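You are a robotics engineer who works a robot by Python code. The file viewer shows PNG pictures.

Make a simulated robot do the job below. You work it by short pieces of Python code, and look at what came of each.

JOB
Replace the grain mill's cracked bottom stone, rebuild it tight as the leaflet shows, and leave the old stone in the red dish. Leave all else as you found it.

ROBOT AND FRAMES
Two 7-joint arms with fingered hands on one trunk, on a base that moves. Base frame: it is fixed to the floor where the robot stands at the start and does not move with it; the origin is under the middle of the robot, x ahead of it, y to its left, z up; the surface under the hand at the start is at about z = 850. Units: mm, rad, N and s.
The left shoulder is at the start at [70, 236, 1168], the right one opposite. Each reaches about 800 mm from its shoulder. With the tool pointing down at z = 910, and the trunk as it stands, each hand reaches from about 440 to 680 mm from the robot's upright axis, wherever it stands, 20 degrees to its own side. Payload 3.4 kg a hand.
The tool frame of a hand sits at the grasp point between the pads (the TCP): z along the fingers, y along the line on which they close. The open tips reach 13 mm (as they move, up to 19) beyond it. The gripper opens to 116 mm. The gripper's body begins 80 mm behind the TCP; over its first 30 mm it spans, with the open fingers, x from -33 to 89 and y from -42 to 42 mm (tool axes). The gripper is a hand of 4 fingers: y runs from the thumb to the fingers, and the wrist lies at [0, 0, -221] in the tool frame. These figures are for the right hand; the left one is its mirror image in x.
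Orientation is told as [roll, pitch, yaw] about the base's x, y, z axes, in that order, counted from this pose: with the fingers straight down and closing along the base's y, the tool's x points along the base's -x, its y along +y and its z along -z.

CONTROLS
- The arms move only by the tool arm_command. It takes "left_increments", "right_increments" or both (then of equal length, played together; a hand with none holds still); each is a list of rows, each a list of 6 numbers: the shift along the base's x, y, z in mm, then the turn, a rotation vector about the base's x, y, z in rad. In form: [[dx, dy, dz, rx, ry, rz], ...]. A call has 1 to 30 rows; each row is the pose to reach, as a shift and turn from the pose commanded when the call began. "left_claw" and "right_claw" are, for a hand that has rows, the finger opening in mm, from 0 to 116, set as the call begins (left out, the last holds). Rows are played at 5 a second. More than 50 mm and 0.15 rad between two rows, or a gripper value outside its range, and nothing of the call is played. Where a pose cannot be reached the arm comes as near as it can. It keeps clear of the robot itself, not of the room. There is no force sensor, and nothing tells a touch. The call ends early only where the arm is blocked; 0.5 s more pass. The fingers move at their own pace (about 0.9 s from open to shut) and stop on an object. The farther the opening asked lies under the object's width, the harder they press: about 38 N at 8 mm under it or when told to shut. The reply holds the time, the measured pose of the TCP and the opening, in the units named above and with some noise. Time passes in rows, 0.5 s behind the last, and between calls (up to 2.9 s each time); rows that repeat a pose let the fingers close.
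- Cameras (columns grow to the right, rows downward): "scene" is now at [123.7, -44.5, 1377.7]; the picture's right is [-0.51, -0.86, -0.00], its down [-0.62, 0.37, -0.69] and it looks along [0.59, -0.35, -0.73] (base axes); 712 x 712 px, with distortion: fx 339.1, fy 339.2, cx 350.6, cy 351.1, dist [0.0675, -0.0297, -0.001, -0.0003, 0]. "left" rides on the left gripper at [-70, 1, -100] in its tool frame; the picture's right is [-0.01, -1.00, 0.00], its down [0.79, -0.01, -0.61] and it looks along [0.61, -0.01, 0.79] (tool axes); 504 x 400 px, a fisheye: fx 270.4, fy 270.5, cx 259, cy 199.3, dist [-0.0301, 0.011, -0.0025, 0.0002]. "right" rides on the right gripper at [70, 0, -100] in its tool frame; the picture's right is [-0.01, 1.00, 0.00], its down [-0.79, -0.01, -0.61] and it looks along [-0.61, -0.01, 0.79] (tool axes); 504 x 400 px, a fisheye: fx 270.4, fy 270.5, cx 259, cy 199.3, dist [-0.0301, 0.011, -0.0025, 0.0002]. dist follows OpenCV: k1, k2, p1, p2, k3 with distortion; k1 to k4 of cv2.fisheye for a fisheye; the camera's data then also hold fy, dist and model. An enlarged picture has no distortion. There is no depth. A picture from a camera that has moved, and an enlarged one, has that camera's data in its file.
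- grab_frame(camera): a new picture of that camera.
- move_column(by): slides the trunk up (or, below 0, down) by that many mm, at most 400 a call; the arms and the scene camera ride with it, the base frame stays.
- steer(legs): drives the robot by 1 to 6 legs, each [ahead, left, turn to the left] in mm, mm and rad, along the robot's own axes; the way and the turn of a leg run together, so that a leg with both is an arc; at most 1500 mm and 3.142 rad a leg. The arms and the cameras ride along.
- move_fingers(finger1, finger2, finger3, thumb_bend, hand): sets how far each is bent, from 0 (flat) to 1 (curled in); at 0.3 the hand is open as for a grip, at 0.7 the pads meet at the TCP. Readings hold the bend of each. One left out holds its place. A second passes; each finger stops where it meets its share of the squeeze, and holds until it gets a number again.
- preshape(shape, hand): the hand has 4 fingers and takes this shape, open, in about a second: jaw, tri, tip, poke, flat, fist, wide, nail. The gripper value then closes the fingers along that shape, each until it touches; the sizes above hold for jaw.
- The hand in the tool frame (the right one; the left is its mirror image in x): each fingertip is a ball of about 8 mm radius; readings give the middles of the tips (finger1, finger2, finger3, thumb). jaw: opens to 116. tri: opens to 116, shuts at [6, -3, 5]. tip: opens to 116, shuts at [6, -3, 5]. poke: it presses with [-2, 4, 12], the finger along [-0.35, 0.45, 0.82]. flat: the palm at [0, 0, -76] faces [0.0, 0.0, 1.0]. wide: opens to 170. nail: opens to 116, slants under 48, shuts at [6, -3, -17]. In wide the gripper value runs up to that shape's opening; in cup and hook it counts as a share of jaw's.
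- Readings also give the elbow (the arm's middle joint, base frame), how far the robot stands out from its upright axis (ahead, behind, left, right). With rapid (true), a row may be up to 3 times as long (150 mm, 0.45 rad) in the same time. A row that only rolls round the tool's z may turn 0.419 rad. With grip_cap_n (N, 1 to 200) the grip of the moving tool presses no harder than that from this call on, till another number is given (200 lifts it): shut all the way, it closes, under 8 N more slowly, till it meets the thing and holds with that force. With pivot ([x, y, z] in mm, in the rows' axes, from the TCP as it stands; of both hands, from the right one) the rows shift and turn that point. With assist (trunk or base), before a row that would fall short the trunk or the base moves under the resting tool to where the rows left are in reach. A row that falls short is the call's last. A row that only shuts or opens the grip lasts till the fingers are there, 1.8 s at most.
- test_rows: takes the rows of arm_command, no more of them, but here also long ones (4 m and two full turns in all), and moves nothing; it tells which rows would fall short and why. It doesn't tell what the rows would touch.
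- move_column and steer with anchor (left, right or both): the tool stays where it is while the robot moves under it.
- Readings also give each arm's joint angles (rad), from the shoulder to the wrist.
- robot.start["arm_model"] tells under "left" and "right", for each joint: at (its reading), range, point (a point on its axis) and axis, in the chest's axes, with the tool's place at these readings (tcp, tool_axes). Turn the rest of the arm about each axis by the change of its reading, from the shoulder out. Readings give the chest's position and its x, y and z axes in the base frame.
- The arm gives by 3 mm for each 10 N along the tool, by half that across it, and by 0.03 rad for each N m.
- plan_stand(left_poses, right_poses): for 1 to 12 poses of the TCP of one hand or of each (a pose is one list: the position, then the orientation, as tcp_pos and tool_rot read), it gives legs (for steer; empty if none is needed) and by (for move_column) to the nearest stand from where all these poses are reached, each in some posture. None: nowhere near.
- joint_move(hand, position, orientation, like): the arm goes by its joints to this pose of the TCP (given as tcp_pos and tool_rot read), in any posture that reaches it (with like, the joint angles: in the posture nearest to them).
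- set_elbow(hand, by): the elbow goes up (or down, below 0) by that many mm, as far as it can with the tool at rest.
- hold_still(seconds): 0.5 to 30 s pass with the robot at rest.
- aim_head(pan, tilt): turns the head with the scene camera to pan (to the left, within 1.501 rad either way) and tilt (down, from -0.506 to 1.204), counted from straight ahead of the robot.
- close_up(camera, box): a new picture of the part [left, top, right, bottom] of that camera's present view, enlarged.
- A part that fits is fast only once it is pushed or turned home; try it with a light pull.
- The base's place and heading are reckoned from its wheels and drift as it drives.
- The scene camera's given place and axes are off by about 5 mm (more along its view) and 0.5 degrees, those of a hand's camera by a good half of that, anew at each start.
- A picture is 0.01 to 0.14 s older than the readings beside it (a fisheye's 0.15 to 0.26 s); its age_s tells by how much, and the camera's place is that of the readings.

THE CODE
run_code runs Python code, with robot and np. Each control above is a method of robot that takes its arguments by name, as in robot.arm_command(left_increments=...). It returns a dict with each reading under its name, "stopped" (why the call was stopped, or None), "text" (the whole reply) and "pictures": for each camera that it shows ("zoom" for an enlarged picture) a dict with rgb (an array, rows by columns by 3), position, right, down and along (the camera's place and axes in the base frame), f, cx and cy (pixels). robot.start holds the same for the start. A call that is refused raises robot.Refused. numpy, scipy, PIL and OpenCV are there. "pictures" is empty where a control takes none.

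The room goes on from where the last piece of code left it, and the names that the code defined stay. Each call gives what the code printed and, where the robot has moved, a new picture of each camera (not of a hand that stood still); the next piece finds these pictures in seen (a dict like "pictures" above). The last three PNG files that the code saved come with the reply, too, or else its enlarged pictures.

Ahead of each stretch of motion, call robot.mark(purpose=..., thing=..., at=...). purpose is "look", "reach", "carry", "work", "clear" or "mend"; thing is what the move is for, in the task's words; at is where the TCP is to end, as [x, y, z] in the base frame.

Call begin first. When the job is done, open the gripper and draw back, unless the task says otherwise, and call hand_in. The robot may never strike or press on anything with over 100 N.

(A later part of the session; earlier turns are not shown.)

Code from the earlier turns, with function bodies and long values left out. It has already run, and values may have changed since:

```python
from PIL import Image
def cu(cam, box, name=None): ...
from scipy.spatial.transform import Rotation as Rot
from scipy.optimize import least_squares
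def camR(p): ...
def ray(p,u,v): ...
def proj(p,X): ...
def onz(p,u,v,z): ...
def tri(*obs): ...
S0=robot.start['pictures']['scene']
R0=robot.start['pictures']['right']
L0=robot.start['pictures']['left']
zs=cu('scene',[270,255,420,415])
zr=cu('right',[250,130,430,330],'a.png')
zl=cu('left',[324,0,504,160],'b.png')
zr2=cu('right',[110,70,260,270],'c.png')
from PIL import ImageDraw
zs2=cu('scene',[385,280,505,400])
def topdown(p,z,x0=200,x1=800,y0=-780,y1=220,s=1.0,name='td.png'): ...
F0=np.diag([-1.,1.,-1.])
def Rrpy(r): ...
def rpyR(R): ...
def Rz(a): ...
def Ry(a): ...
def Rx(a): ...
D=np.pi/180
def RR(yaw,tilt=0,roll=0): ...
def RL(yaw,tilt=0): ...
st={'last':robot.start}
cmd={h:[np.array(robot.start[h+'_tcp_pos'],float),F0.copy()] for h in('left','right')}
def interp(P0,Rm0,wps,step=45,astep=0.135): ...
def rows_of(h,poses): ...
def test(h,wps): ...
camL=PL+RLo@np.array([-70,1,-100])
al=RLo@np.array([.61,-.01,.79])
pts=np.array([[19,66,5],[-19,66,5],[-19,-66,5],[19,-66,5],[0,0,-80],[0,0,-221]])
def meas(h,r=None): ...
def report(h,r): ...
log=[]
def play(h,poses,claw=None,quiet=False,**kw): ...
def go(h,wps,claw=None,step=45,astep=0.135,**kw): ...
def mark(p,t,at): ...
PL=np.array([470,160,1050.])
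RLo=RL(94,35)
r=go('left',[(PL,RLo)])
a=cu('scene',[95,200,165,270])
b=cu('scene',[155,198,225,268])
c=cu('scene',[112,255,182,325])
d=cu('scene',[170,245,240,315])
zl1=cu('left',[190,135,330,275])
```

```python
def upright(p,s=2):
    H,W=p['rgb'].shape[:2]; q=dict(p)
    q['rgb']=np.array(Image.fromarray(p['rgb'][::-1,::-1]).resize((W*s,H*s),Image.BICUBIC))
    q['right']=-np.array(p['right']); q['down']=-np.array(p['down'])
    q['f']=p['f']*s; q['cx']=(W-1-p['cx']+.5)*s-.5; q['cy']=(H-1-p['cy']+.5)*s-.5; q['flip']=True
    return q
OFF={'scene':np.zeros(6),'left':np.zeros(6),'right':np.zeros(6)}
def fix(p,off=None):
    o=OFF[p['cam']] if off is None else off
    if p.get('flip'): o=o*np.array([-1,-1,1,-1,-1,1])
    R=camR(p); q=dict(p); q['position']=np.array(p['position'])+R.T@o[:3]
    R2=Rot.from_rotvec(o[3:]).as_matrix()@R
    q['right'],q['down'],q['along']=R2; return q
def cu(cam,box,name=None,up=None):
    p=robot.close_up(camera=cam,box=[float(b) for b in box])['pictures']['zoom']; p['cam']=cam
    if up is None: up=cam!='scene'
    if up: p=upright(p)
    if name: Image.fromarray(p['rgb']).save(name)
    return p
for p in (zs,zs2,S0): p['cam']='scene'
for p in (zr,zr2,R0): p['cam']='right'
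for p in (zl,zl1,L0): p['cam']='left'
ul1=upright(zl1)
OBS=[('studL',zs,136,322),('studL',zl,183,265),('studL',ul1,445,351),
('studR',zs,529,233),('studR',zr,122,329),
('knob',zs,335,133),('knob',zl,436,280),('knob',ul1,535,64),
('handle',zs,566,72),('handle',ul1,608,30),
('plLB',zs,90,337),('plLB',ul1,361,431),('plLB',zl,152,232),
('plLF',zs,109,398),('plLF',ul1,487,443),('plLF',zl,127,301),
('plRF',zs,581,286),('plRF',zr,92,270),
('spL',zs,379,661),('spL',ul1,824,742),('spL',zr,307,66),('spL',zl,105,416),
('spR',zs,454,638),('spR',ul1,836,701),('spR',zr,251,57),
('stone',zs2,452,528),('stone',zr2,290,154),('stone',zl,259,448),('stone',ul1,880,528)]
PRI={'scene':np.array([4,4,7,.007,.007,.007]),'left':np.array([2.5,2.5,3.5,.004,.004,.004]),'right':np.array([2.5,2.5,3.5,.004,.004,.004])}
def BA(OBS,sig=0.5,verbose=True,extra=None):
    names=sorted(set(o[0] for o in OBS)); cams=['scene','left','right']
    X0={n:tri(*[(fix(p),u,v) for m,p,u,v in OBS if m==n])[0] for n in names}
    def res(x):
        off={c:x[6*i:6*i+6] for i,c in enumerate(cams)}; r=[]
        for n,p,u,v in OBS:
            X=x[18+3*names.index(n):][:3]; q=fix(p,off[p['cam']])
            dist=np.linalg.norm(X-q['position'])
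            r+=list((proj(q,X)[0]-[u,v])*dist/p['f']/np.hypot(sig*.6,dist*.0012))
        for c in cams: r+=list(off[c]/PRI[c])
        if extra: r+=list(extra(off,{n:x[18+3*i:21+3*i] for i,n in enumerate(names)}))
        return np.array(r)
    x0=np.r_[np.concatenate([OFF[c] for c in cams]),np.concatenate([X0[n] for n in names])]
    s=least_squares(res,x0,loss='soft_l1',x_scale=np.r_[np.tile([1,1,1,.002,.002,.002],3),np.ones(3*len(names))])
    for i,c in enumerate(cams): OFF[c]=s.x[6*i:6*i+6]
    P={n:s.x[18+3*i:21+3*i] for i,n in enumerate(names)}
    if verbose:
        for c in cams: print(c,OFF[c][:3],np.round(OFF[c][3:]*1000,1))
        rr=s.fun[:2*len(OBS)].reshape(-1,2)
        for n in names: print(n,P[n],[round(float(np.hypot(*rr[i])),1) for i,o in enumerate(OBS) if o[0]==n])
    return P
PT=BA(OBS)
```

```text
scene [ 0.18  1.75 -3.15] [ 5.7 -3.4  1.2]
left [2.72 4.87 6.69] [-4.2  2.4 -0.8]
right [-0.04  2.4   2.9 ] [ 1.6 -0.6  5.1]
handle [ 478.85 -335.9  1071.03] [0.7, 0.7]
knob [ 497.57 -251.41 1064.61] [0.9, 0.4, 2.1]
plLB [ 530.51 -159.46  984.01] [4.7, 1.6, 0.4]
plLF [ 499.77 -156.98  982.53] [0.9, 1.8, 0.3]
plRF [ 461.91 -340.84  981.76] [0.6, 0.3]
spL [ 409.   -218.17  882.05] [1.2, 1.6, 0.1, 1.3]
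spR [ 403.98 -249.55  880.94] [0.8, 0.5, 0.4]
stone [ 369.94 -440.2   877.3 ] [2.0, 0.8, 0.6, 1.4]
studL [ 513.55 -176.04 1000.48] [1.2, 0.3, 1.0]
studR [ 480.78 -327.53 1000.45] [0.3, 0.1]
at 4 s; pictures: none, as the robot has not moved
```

```python
def sil(p,u,v,C):
    o,d=ray(fix(p),u,v); c=np.array(C[:2])-o[:2]; h=d[:2]/np.linalg.norm(d[:2])
    t=c@h/np.linalg.norm(d[:2]); return round(float(h[0]*c[1]-h[1]*c[0]),1), round(float(o[2]+t*d[2]),1)
def oncyl(p,u,v,C,r):
    o,d=ray(fix(p),u,v); c=o[:2]-np.array(C[:2]); a=d[:2]@d[:2]; b=c@d[:2]; t=(-b-np.sqrt(b*b-a*(c@c-r*r)))/a
    return o+t*d
C=np.array([497.4,-251.6])
for n,u,v in [('knob side top',479,78),('knob side top',591,80),('knob side bot',479,116),('neck',500,133),('neck',567,133),('washer',486,150),('washer',580,150),('crank top',469,157),('crank bot',469,185),('sleeve',492,215),('sleeve',574,215),('hop top',365,222),('hop top',699,224),('hop band bot',366,272),('hop foot',627,362),('case',343,470),('case',719,440),('case bot',345,580),('case bot',713,585)]:
    print(n,sil(ul1,u,v,C))
for n,u,v in [('nut top',386,362),('nut top',504,364),('nut bot',386,402),('post',431,560),('post',462,560),('post foot',446,668)]:
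    print(n,sil(ul1,u,v,PT['studL']))
print('plate bottom',sil(ul1,487,479,PT['plLF']), 'handle',sil(ul1,571,50,PT['handle']),sil(ul1,645,50,PT['handle']))
print('stone',sil(ul1,975,535,PT['stone']),sil(ul1,973,573,PT['stone']))
k=cu('left',[225,225,285,285],'a.png')
zs3=cu('scene',[305,262,405,362],'b.png')
```

```text
knob side top (-14.1, 1061.1)
knob side top (16.6, 1060.8)
knob side bot (-14.1, 1050.9)
neck (-8.3, 1046.3)
neck (10.2, 1046.5)
washer (-12.1, 1041.7)
washer (13.9, 1041.9)
crank top (-16.8, 1039.8)
crank bot (-16.8, 1032.1)
sleeve (-10.4, 1023.8)
sleeve (12.6, 1024.0)
hop top (-45.9, 1022.1)
hop top (47.4, 1022.4)
hop band bot (-45.8, 1008.1)
hop foot (28.5, 982.5)
case (-53.5, 950.7)
case (55.5, 960.9)
case bot (-53.6, 917.0)
case bot (55.6, 916.8)
nut top (-13.9, 998.0)
nut top (15.1, 997.5)
nut bot (-14.0, 987.9)
post (-3.2, 946.5)
post (4.7, 946.5)
post foot (0.6, 917.0)
plate bottom (-1.0, 973.8) handle (-11.2, 1064.4) (12.2, 1064.7)
stone (37.9, 877.4) (38.5, 861.7)
at 4 s; pictures: a.png, b.png
```

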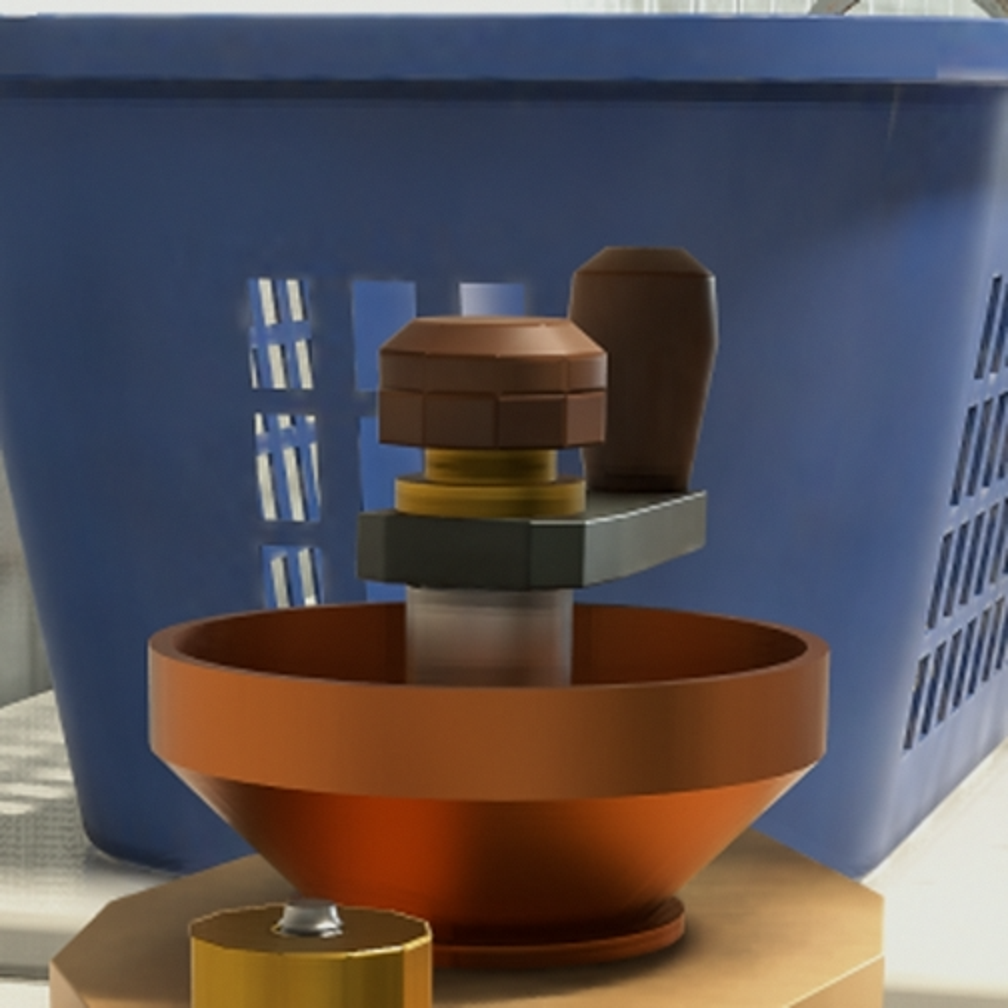

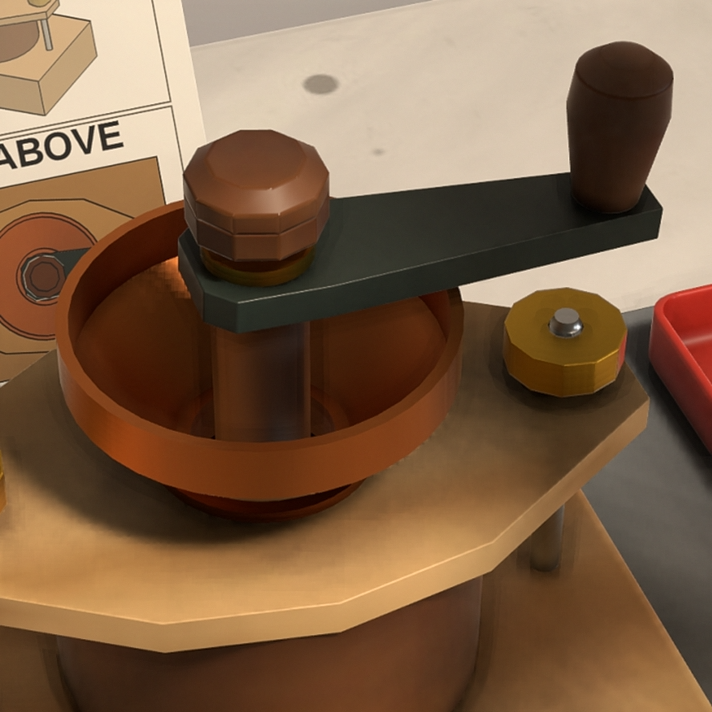

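```python
def slerp(Ra,Rb,t): return Rot.from_rotvec(Rot.from_matrix(Rb@Ra.T).as_rotvec()*t).as_matrix()@Ra
def path(P0,Rm0,wps,vmax=46,wmax=0.138,acc=22,rad=25):
    """wps: (P,R[,vlimit of the leg[,corner radius]]) -> rounded, eased list of poses, one per row"""
    K=vmax/wmax
    N=[(np.array(P0,float),Rm0)]+[(np.array(w[0],float),w[1]) for w in wps]
    V=[w[2] if len(w)>2 and w[2] else vmax for w in wps]; RD=[w[3] if len(w)>3 else rad for w in wps]
    dist=lambda a,b: max(np.linalg.norm(a[0]-b[0]),K*np.linalg.norm(Rot.from_matrix(b[1]@a[1].T).as_rotvec()))
    lerp=lambda a,b,t:(a[0]+(b[0]-a[0])*t,slerp(a[1],b[1],t))
    L=[max(dist(N[i],N[i+1]),1e-6) for i in range(len(wps))]
    S=[N[0]];VL=[V[0]]
    for i in range(len(wps)):
        r0=0 if i==0 else min(RD[i-1],L[i-1]/2,L[i]/2); r1=0 if i==len(wps)-1 else min(RD[i],L[i]/2,L[i+1]/2)
        a,b=r0/L[i],1-r1/L[i]; n=max(2,int(L[i]*(b-a)/2))
        for t in np.linspace(a,b,n+1)[1:]: S.append(lerp(N[i],N[i+1],t)); VL.append(V[i])
        if r1>0:
            A=lerp(N[i],N[i+1],b); B=lerp(N[i+1],N[i+2],r1/L[i+1])
            for t in np.linspace(0,1,13)[1:]:
                S.append(lerp(lerp(A,N[i+1],t),lerp(N[i+1],B,t),t)); VL.append(V[i]+(V[i+1]-V[i])*t)
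    ds=np.array([max(dist(S[i],S[i+1]),1e-9) for i in range(len(S)-1)]); v=np.array(VL,float); v[0]=min(v[0],4); v[-1]=min(v[-1],3)
    for i in range(len(ds)): v[i+1]=min(v[i+1],np.sqrt(v[i]**2+2*acc*ds[i]))
    for i in range(len(ds)-1,-1,-1): v[i]=min(v[i],np.sqrt(v[i+1]**2+2*acc*ds[i]))
    T=np.r_[0,np.cumsum(2*ds/(v[1:]+v[:-1]))]; n=max(1,int(np.ceil(T[-1])))
    out=[]
    for t in np.linspace(0,T[-1],n+1)[1:]:
        j=min(np.searchsorted(T,t)-1,len(ds)-1); out.append(lerp(S[j],S[j+1],min(1,(t-T[j])/(T[j+1]-T[j]))))
    out[-1]=N[-1]
    return out
def mv(wps,claw=None,h='right',check=True,pk={},**kw):
    ps=path(cmd[h][0],cmd[h][1],wps,**pk)
    if check:
        sub=ps if len(ps)<=30 else [ps[int(round(i))] for i in np.linspace(0,len(ps)-1,30)]
        t=robot.test_rows(**{h+'_increments':rows_of(h,sub)})['text']
        if 'every row is in reach' not in t: raise RuntimeError(t)
    return play(h,ps,claw,**kw)
ps=path(*cmd['right'],[([375,-338,1112],RR(-8)),([497,-252,1112],RR(-45)),([497,-252,1095],RR(-45),15)])
for P,Rm in ps: print(P,np.round(rpyR(Rm)/D))
print(robot.test_rows(right_increments=rows_of('right',ps))['text'])
```

```text
[ 345.96 -359.39 1061.07] [ 0.  0. -1.]
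[ 361.2  -348.16 1087.8 ] [ 0.  0. -5.]
[ 385.79 -330.4  1111.67] [  0.   0. -11.]
[ 410.28 -313.13 1112.  ] [  0.   0. -19.]
[ 434.73 -295.89 1112.  ] [  0.   0. -26.]
[ 459.18 -278.66 1112.  ] [  0.   0. -34.]
[ 482.98 -261.88 1112.  ] [  0.   0. -41.]
[ 496.88 -252.09 1105.99] [  0.   0. -45.]
[ 497. -252. 1095.] [  0.   0. -45.]
every row is in reach
right fingertips at the last pose, as now bent (base frame): [[529.0, -191.0, 1090.0], [556.0, -218.0, 1090.0], [462.0, -311.0, 1090.0], [435.0, -284.0, 1090.0]]
at 4 s; pictures: scene
```

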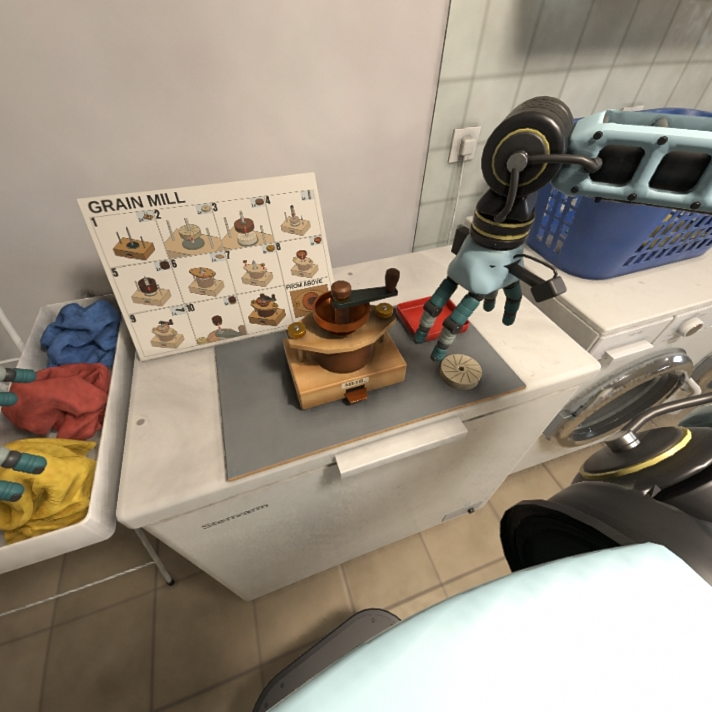

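```python
mark('reach','crank knob',[497,-252,1060])
r=play('right',ps,claw=40)
print(r['text'])
zr3=cu('right',[170,110,350,290],'a.png')
ul2=cu('left',[205,190,305,290],'b.png')
```

```text
right t=7.0 cmd [ 497. -252. 1095.] err [-1.   0.7  0.1] rot err mrad [1. 6. 1.] w 39.3 bend [0.56, 0.56, 0.56, 0.57] j7 2.887 stopped None
clock: 7.0
left_tcp_pos: [469.8, 162.0, 1050.9]
left_tool_rot: [0.0, 0.61, 1.645]
left_gripper_width: 116.0
left_shape: jaw
left_bend: [0.3, 0.3, 0.3, 0.3]
left_fingertips: [[-18.5, 66.4, 4.4], [18.2, 65.4, 4.3], [18.6, -66.4, 5.1], [-18.5, -66.4, 4.7]]
left_joint angles: [1.58, 1.105, -1.384, 1.84, -1.096, 1.311, 0.794]
left_elbow: [219.4, 472.8, 1176.4]
right_tcp_pos: [496.0, -251.3, 1095.1]
right_tool_rot: [-0.003, 0.005, -0.784]
right_gripper_width: 39.3
right_shape: jaw
right_bend: [0.56, 0.56, 0.56, 0.57]
right_fingertips: [[18.5, 27.7, 4.9], [-19.1, 28.2, 4.4], [-18.8, -27.8, 4.7], [19.2, -28.0, 5.0]]
right_joint angles: [-0.62, 2.492, 0.682, 1.573, -0.853, 1.431, 2.887]
right_elbow: [221.8, -387.5, 1342.2]
right joints allow a turn about the tool's z of: [0.175, -5.934]
trunk travel left (down, up): [-675.0, 265.0]
robot x, y, heading: [-2.1, 3.4, 0.0]
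stands out: [559.0, 263.0, 536.0, 464.0]
chest position: [2.9, 0.5, 1169.4]
chest axes: [[1.0, 0.0, -0.0027], [0.0, 1.0, -0.0002], [0.0027, 0.0002, 1.0]]
head pan, tilt: [-0.539, 0.813]
at 7 s; pictures: scene, right, a.png, b.png
```

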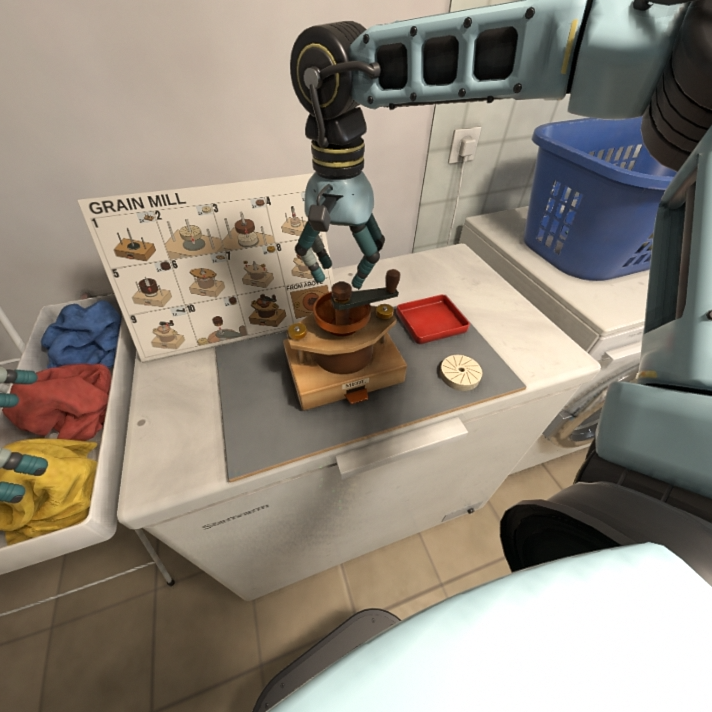

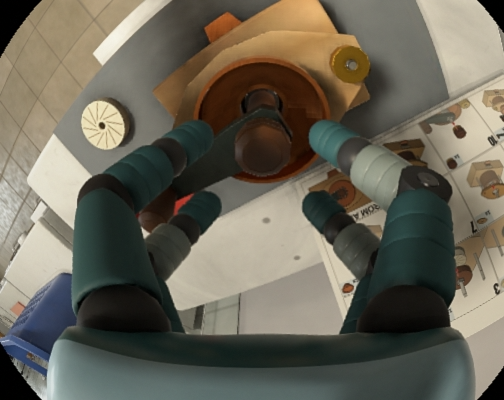

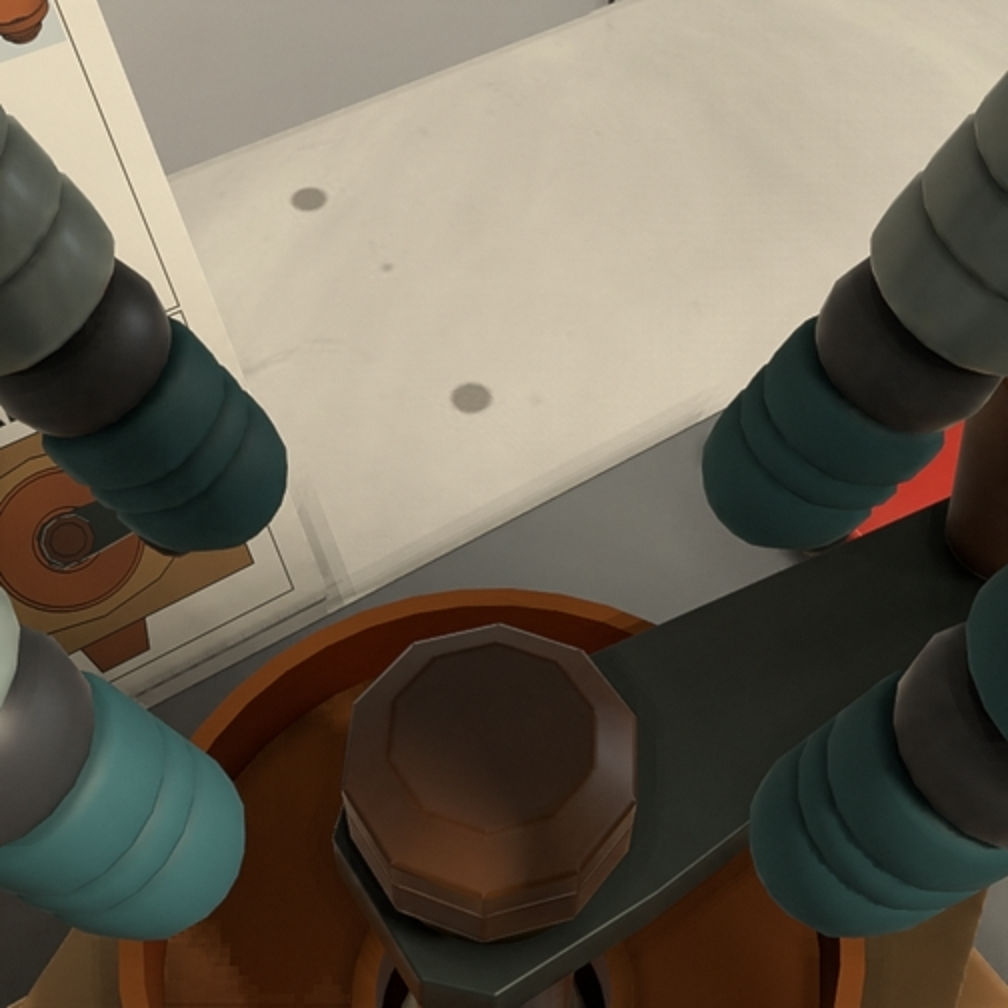

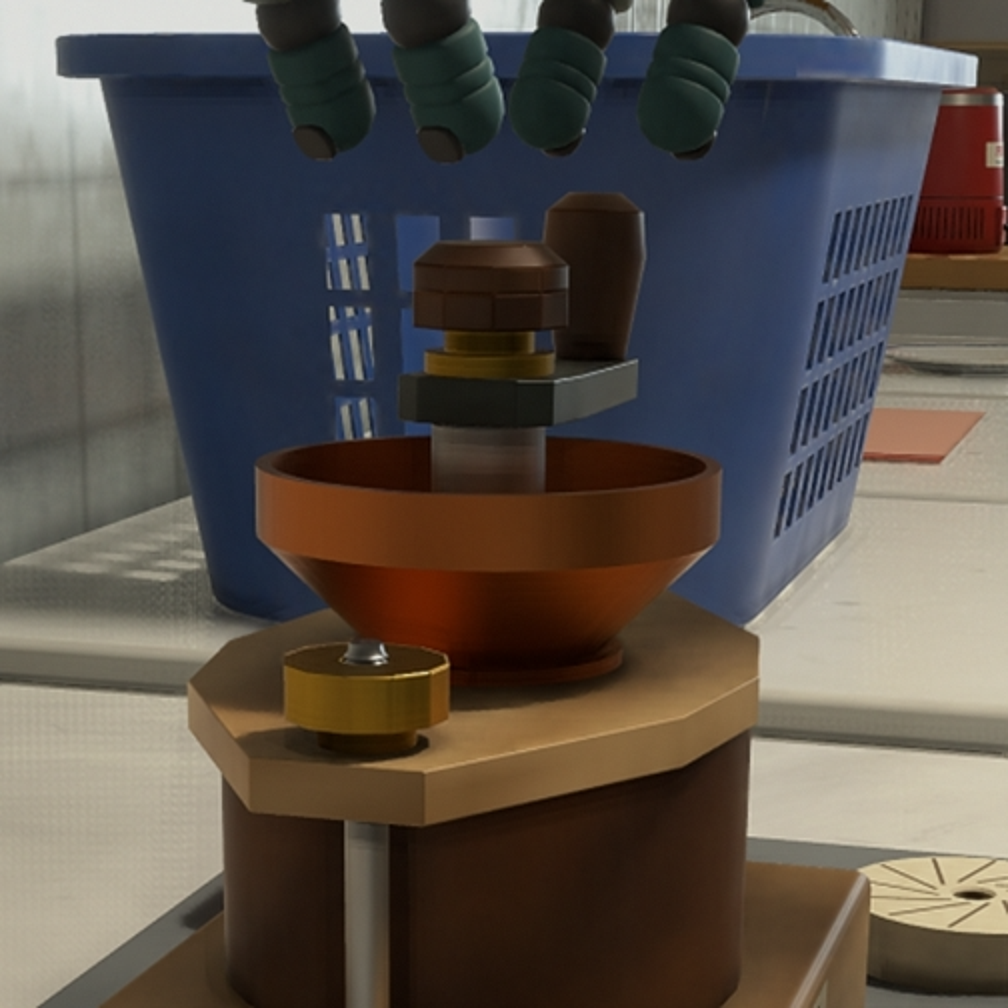

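```python
def tips(r=None,h='right'):
    r=r or st['last']; P,Rm=meas(h,r); return P+np.array(r[h+'_fingertips'])@Rm.T
def circ(Cc,r,n=72,ax=None):
    a=np.linspace(0,2*np.pi,n+1); X=np.stack([r*np.cos(a),r*np.sin(a),0*a],1)
    if ax is not None: X=X@ax.T
    return X+np.array(Cc,float)
def draw(p,name=None,balls=(),curves=(),pts=(),gain=1.0):
    q=fix(p); I=Image.fromarray(np.clip(255*(p['rgb']/255.)**(1/gain),0,255).astype(np.uint8)); d=ImageDraw.Draw(I)
    for X,r in balls:
        v=np.array(X)-q['position']; L=np.linalg.norm(v); v/=L; a=np.cross(v,[0.3,.1,1]); a/=np.linalg.norm(a); b=np.cross(v,a)
        d.line([tuple(t) for t in proj(q,circ(X,r,36,np.stack([a,b,v],1)))],fill=(255,255,0))
    for c in curves: d.line([tuple(t) for t in proj(q,c)],fill=(0,255,0))
    for X in pts:
        u,v=proj(q,X)[0]; d.line([(u-6,v),(u+6,v)],fill=(255,0,255)); d.line([(u,v-6),(u,v+6)],fill=(255,0,255))
    if name: I.save(name)
    return I
T=tips(); print(T)
zr4=cu('right',[280,10,400,130]); zr5=cu('right',[60,80,150,170]); zs4=cu('scene',[285,235,405,355])
A=draw(zr3,balls=[(t,8) for t in T],pts=PT.values(),gain=1.4); A.save('a.png')
B=draw(ul2,balls=[(t,8) for t in T],pts=PT.values(),gain=1.4); B.save('b.png')
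I=Image.new('RGB',(1720,1008)); I.paste(draw(zr4,pts=PT.values()),(0,0)); I.paste(draw(zs4,balls=[(t,8) for t in T],pts=PT.values()),(1008,0)); I.save('c.png')
print(proj(fix(zr5),PT['stone']))
```

```text
[[ 502.43 -218.62 1090.21]
 [ 529.41 -244.81 1090.52]
 [ 489.66 -284.25 1090.39]
 [ 462.61 -257.56 1090.28]]
[[428.69 433.89]]
at 7 s; pictures: a.png, b.png, c.png
```

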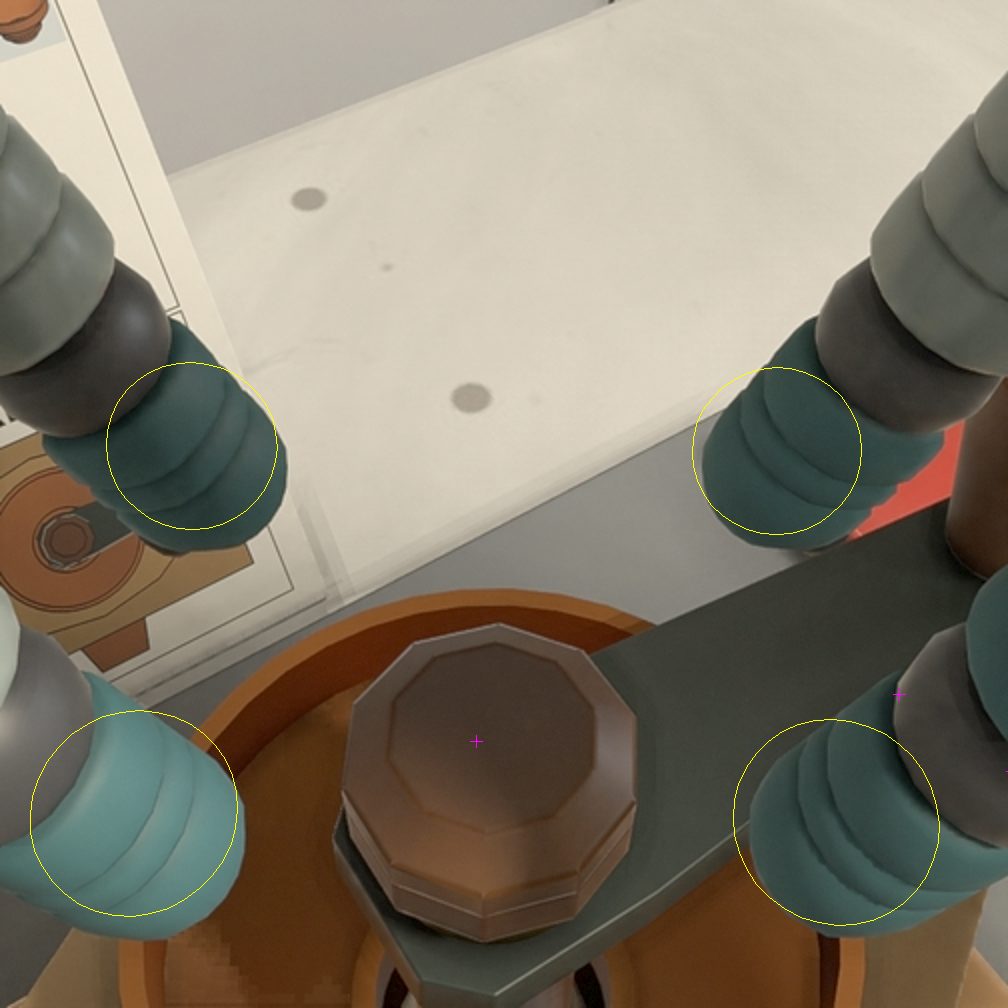

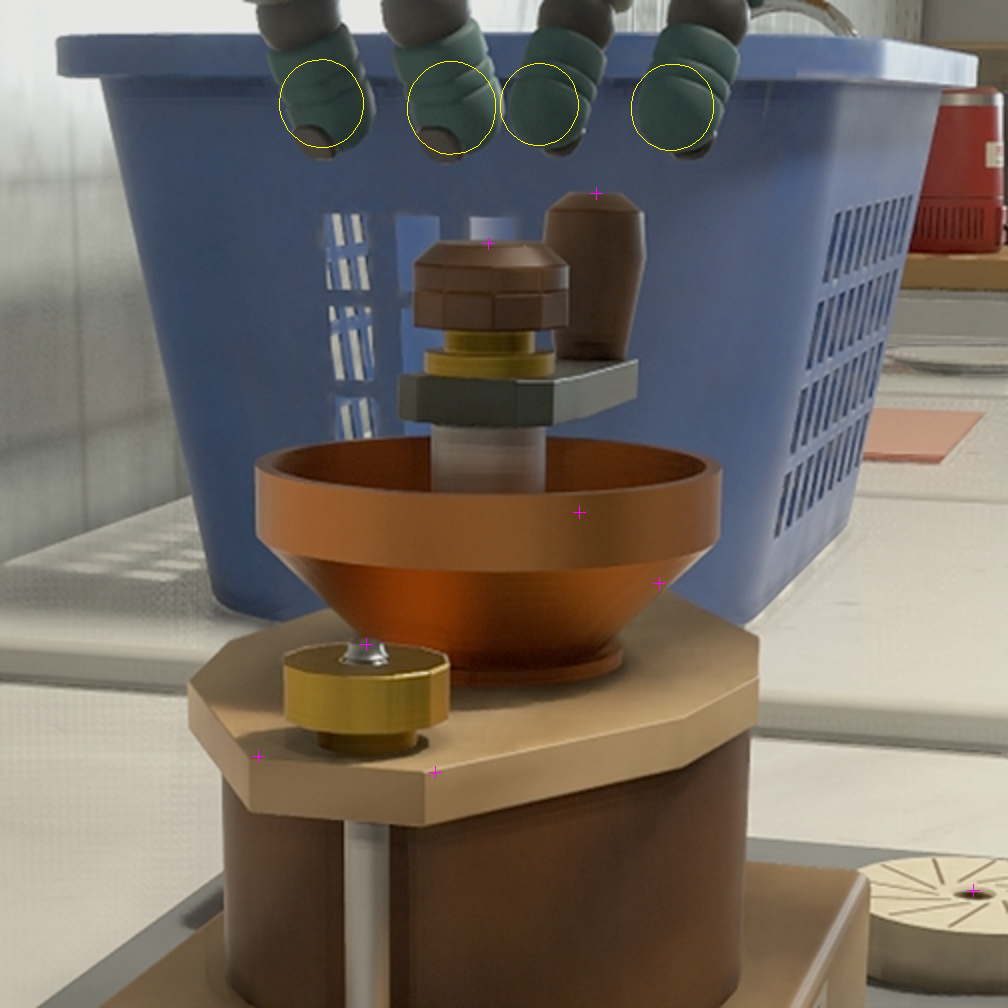

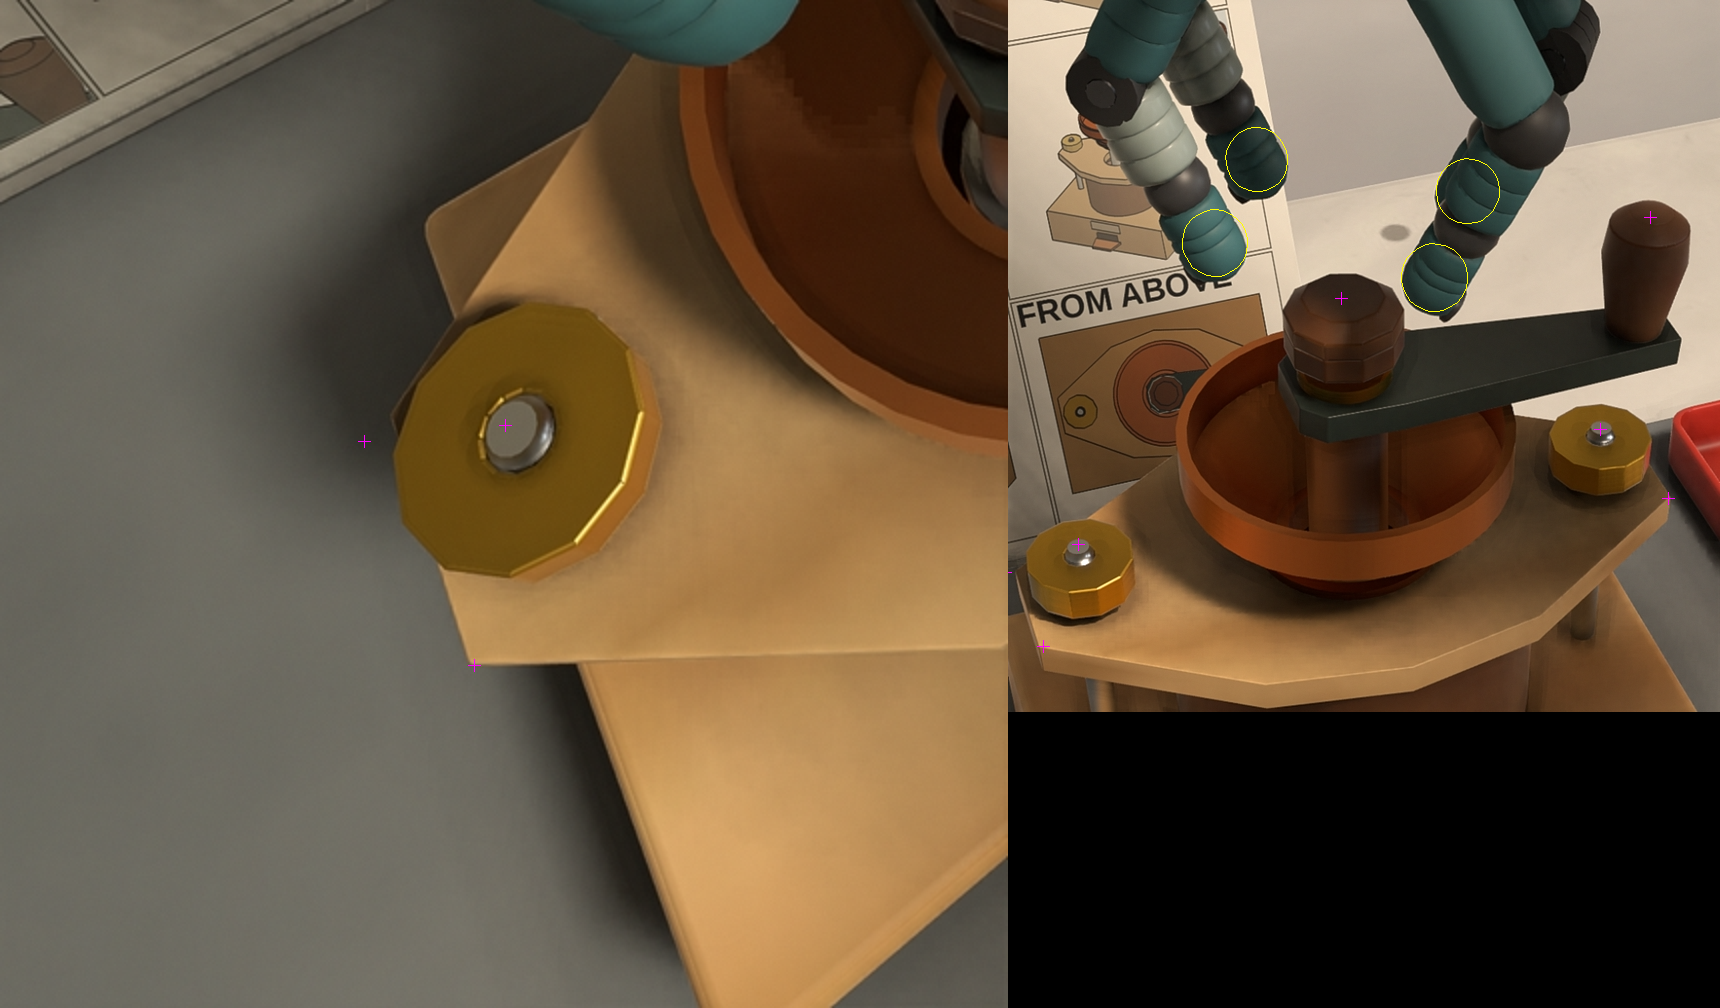

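```python
P_,R_=meas('right'); Tn=P_+np.array([[19,27.9,4.8],[-19,27.9,4.8],[-19,-27.9,4.8],[19,-27.9,4.8]])@R_.T
KNOWN=[(Tn[1],zr3,204,466),(Tn[2],zr3,786,464),(Tn[0],zr3,142,837),(Tn[3],zr3,853,835),
(Tn[1],ul2,333,109),(Tn[0],ul2,459,110),(Tn[2],ul2,551,110),(Tn[3],ul2,679,110),
(Tn[1],zs4,248,163),(Tn[0],zs4,206,246),(Tn[3],zs4,426,280)]
def extra(off,P):
    r=[]
    for X,p,u,v in KNOWN:
        q=fix(p,off[p['cam']]); dist=np.linalg.norm(X-q['position']); r+=list((proj(q,X)[0]-[u,v])*dist/p['f']/0.5)
    r.append((P['studL'][2]-P['studR'][2])/.3); r+=list(((P['studL']+P['studR'])/2-P['knob'])[:2]/.4)
    return r
OBS=[o for o in OBS if not(o[0]=='plLB' and o[1] is zs)]
OBS+=[('knob',zr3,492,737),('knob',ul2,491,243),('studL',zr4,511,429),('studL',ul2,366,641),('plLF',zr4,469,664),('plLB',zr4,391,415),('plLF',ul2,425,771),('plLB',ul2,249,762),('stone',ul2,973,895),('handle',ul2,594,195),
('knob',zs4,333,301),('studL',zs4,70,548),('studR',zs4,592,432),('plLF',zs4,35,648),('plRF',zs4,660,499)]
PT=BA(OBS,extra=extra)
print(np.round(extra(OFF,PT),1))
draw(zr5,'a.png',pts=PT.values())
```

```text
scene [-0.48  0.65 -0.87] [ 5.3 -4.3 -1.7]
left [4.09 4.73 5.46] [-3.7  3.3  2.3]
right [1.55 3.78 3.48] [0.6 4.2 6.5]
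handle [ 480.29 -336.65 1071.21] [0.1, 0.6, 0.5]
knob [ 498.64 -252.43 1064.99] [0.5, 1.2, 1.6, 2.3, 0.3, 1.5]
plLB [ 532.46 -162.8   980.86] [4.1, 4.1, 4.0, 3.0]
plLF [ 501.31 -157.53  982.79] [0.6, 1.1, 2.9, 1.9, 2.2, 0.6]
plRF [ 462.26 -340.5   982.75] [0.5, 0.2, 0.2]
spL [ 409.99 -218.66  882.68] [1.7, 1.7, 0.3, 1.3]
spR [ 405.   -249.77  881.42] [1.0, 1.1, 0.3]
stone [ 371.32 -440.35  877.58] [1.7, 1.5, 1.2, 2.3, 1.4]
studL [ 514.6  -176.93 1000.66] [0.7, 0.5, 0.6, 1.5, 0.8, 1.0]
studR [ 481.74 -327.41 1000.68] [0.6, 0.8, 1.0]
[ 0.1 -0.8  0.3 -0.1  0.1 -0.4 -0.9  0.  -0.8 -0.3  0.6  0.1 -2.3 -0.8 -0.4 -0.1  0.3  1.1 -0.8  0.9  0.2  0.  -0.1 -1.2  0.6]
at 7 s; pictures: a.png
```

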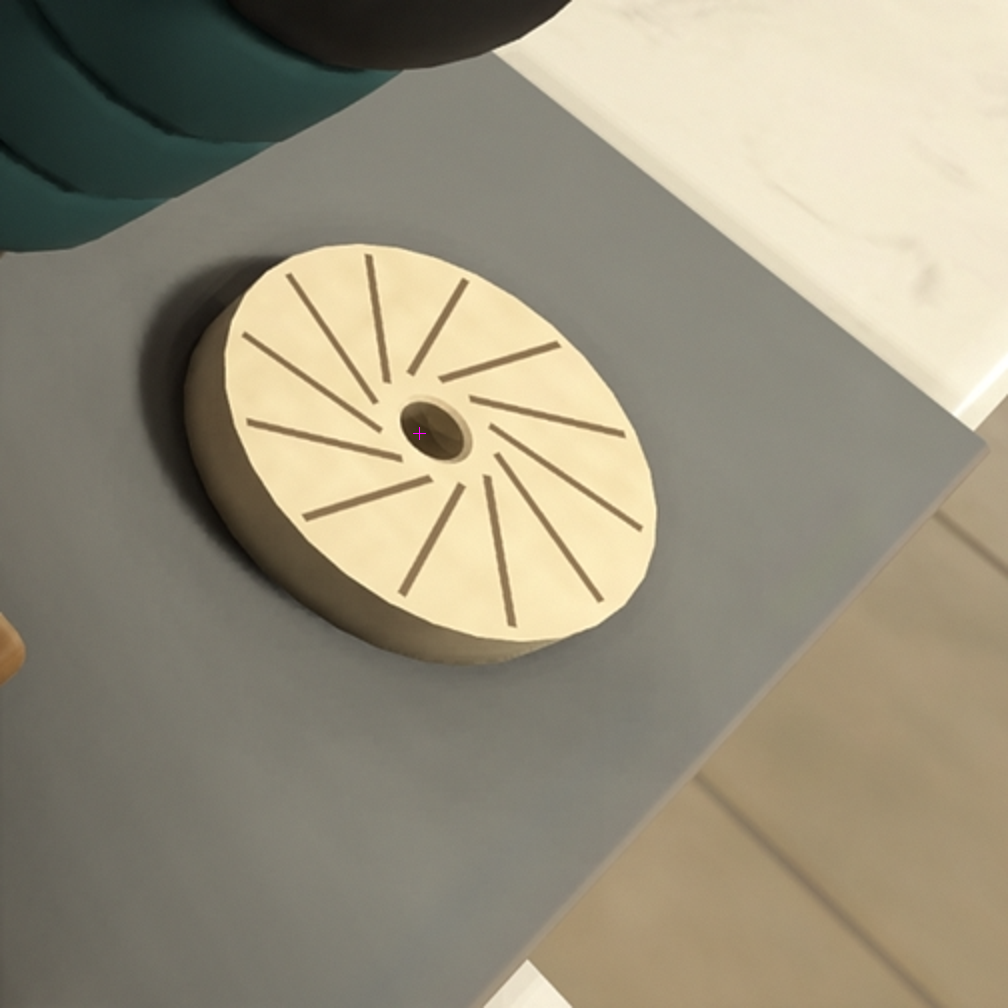

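```python
import time
t0=time.time()
for i in range(5):
    r=robot.grab_frame(camera='right'); p=r['pictures']['right']
    print(r.get('clock'),p['position'],np.round(p['along'],4),np.round(p['right'],4),r.get('right_tcp_pos'),r.get('right_tool_rot'))
print(time.time()-t0, r.keys(), r['text'])
np.set_printoptions(precision=4)
for p in (zr3,zr4,zr5): print(p['position'],p['along'],p['right'],p['f'],p['cx'],p['cy'])
np.set_printoptions(precision=2)
```

```text
None [ 445.8 -202.8 1194.3] [ 0.42 -0.43 -0.8 ] [ 0.71  0.7  -0.01] None None
None [ 445.8 -202.8 1194.3] [ 0.42 -0.43 -0.8 ] [ 0.71  0.7  -0.01] None None
None [ 445.8 -202.8 1194.3] [ 0.42 -0.43 -0.8 ] [ 0.71  0.7  -0.01] None None
None [ 445.8 -202.8 1194.3] [ 0.42 -0.43 -0.8 ] [ 0.71  0.7  -0.01] None None
None [ 445.8 -202.8 1194.3] [ 0.42 -0.43 -0.8 ] [ 0.71  0.7  -0.01] None None
1.8065996170043945 dict_keys(['stopped', 'text', 'taken', 'pictures']) taken
[ 445.8 -202.8 1194.3] [ 0.4209 -0.4312 -0.7981] [-0.7106 -0.7035  0.0052] 1389.4 509.1 507.3
[ 445.8 -202.8 1194.3] [ 0.4209 -0.4312 -0.7981] [-0.7106 -0.7035  0.0052] 1391.4 1070.3 -367.0999999999999
[ 445.8 -202.8 1194.3] [ 0.4209 -0.4312 -0.7981] [-0.7106 -0.7035  0.0052] 1700.8 -733.9000000000001 -116.90000000000009
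at 7 s; pictures: none, as the robot has not moved
```

```python
print(onz(fix(zr3),492,737,1065))
AX=np.array([499.5,-253.2])
r=mv([([*AX,1083],RR(-45)),([*AX,1060.3],RR(-45),12)])
r=play('right',[tuple(cmd['right'])],claw=0)
print(r['right_fingertips'])
g1=cu('right',[170,110,350,290],'a.png'); l1=cu('left',[205,190,305,290],'b.png')
```

```text
[ 498.3  -253.16 1065.  ]
right t=8.0 cmd [ 499.5 -253.2 1060.3] err [-0.1  1.9  0. ] rot err mrad [1. 6. 1.] w 39.3 bend [0.56, 0.56, 0.56, 0.57] j7 2.897 stopped None
right t=9.8 cmd [ 499.5 -253.2 1060.3] err [-1.3  2.1  0.3] rot err mrad [1. 6. 1.] w 9.2 bend [0.69, 0.65, 0.65, 0.67] j7 2.897 stopped None
[[19.0, 9.5, 6.2], [-20.0, 14.6, 4.0], [-18.6, -14.5, 5.6], [19.3, -11.7, 4.4]]
at 10 s; pictures: scene, right, a.png, b.png
```

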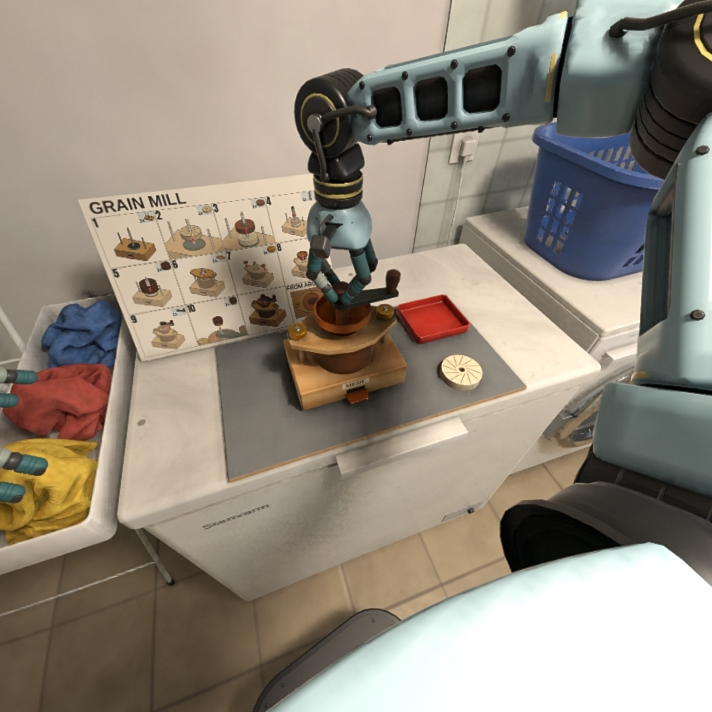

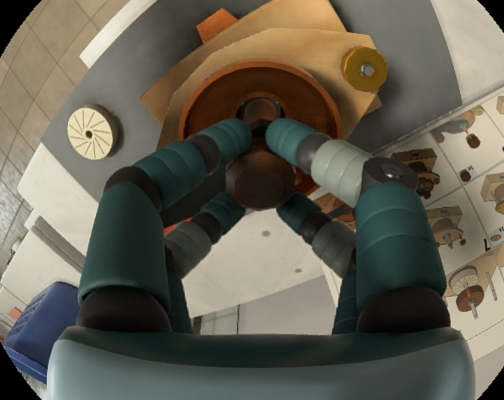

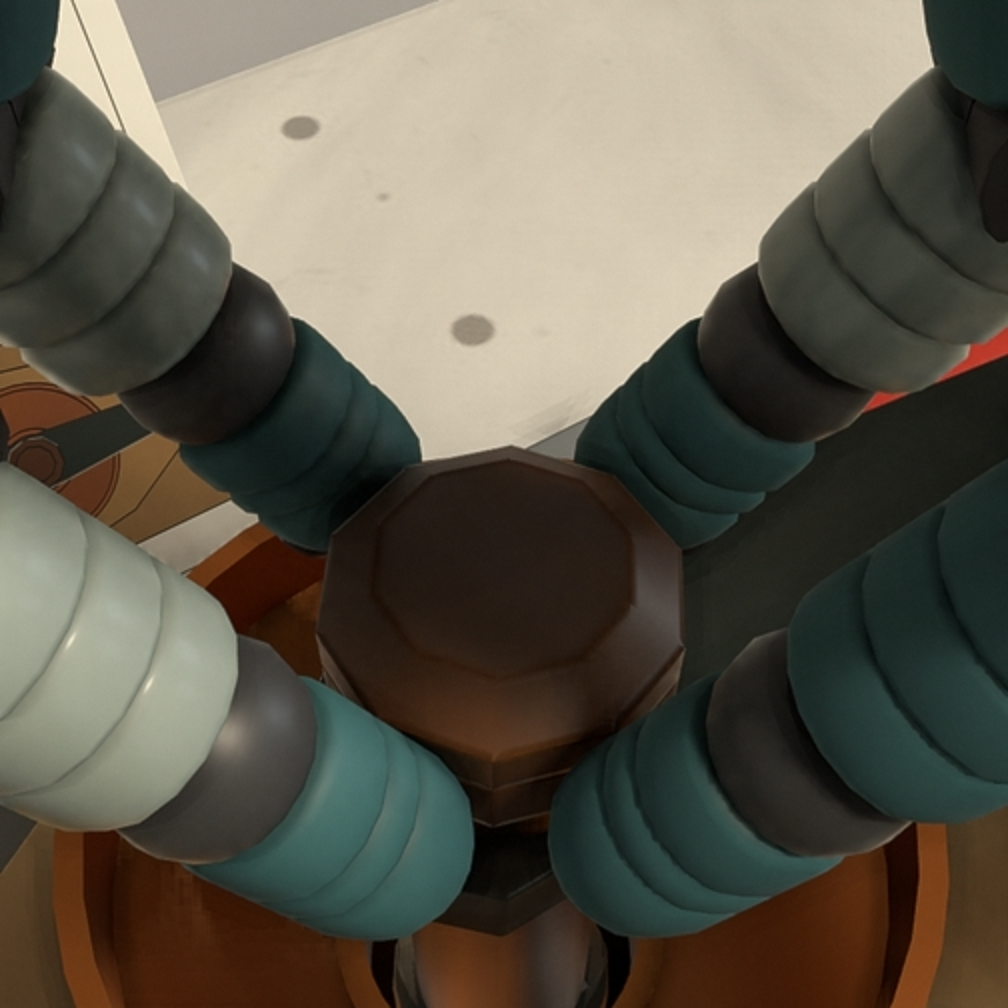

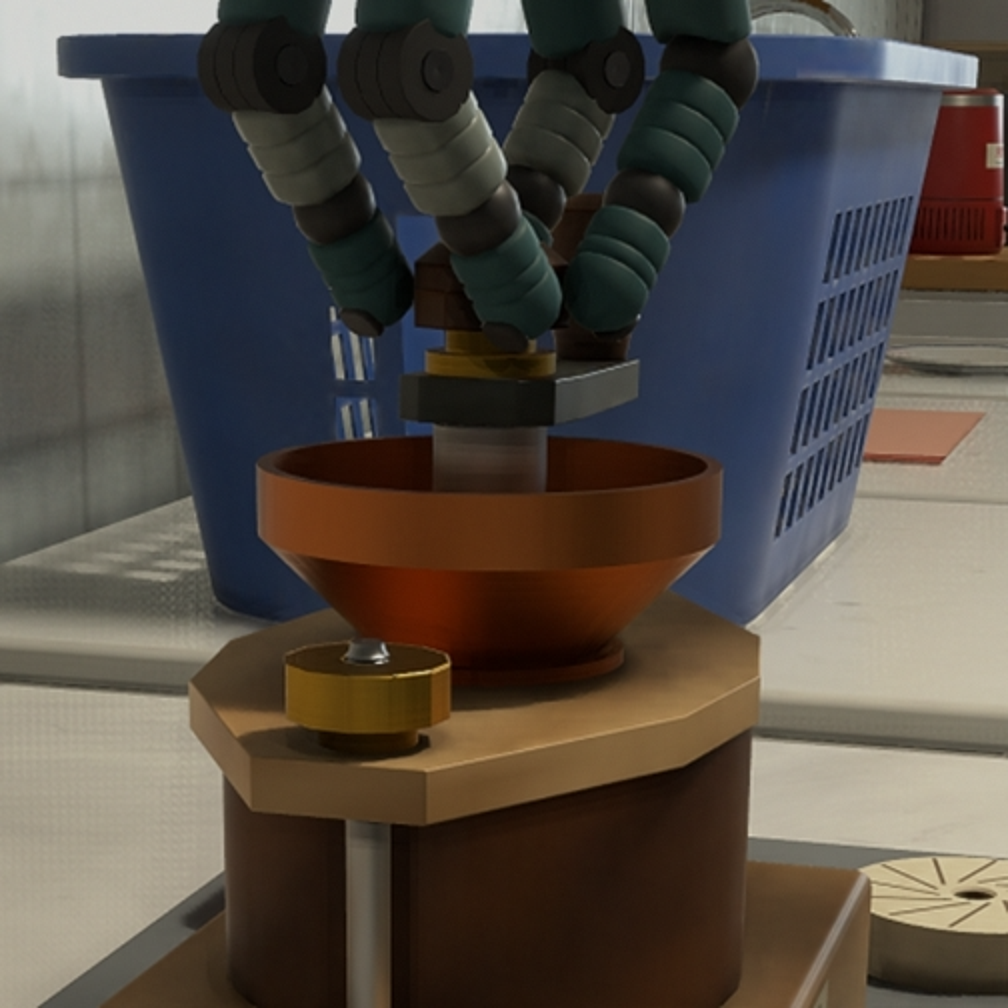

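```python
def yaw_of(Rm): return rpyR(Rm)[2]/D
def turn(a0,a1,dz=0,dxy=(0,0),wmax=0.40,claw=None,acc=0.16,Rb=None,**kw):
    """roll about the vertical tool axis from yaw a0 to a1 (deg), eased"""
    tot=abs(a1-a0)*D; s=np.linspace(0,tot,400); v=np.minimum(wmax,np.minimum(np.sqrt(.03**2+2*acc*s),np.sqrt(.03**2+2*acc*(tot-s))))
    T=np.r_[0,np.cumsum(2*np.diff(s)/(v[1:]+v[:-1]))]; n=int(np.ceil(T[-1])); fr=np.interp(np.linspace(0,T[-1],n+1)[1:],T,s)/tot
    P0=cmd['right'][0].copy()
    ps=[(P0+np.array([dxy[0],dxy[1],dz])*f,RR(a0+(a1-a0)*f)) for f in fr]
    return play('right',ps,claw,**kw)
mark('work','crank knob',[499.5,-254,1062])
r=turn(-45,-10,dz=0.3,wmax=0.12)
print(r['right_fingertips'])
g2=cu('right',[170,110,350,290],'a.png'); l2=cu('left',[205,190,305,290],'b.png')
```

```text
right t=11.6 cmd [ 499.5 -253.2 1060.6] err [-1.5  4.2  0.2] rot err mrad [ 4.  6. -4.] w 0.2 bend [0.7, 0.73, 0.72, 0.76] j7 2.328 stopped None
[[19.5, 8.0, 5.3], [-19.5, 3.6, 1.4], [-18.5, -3.9, 4.1], [20.5, 3.7, -1.5]]
at 12 s; pictures: scene, right, a.png, b.png
```

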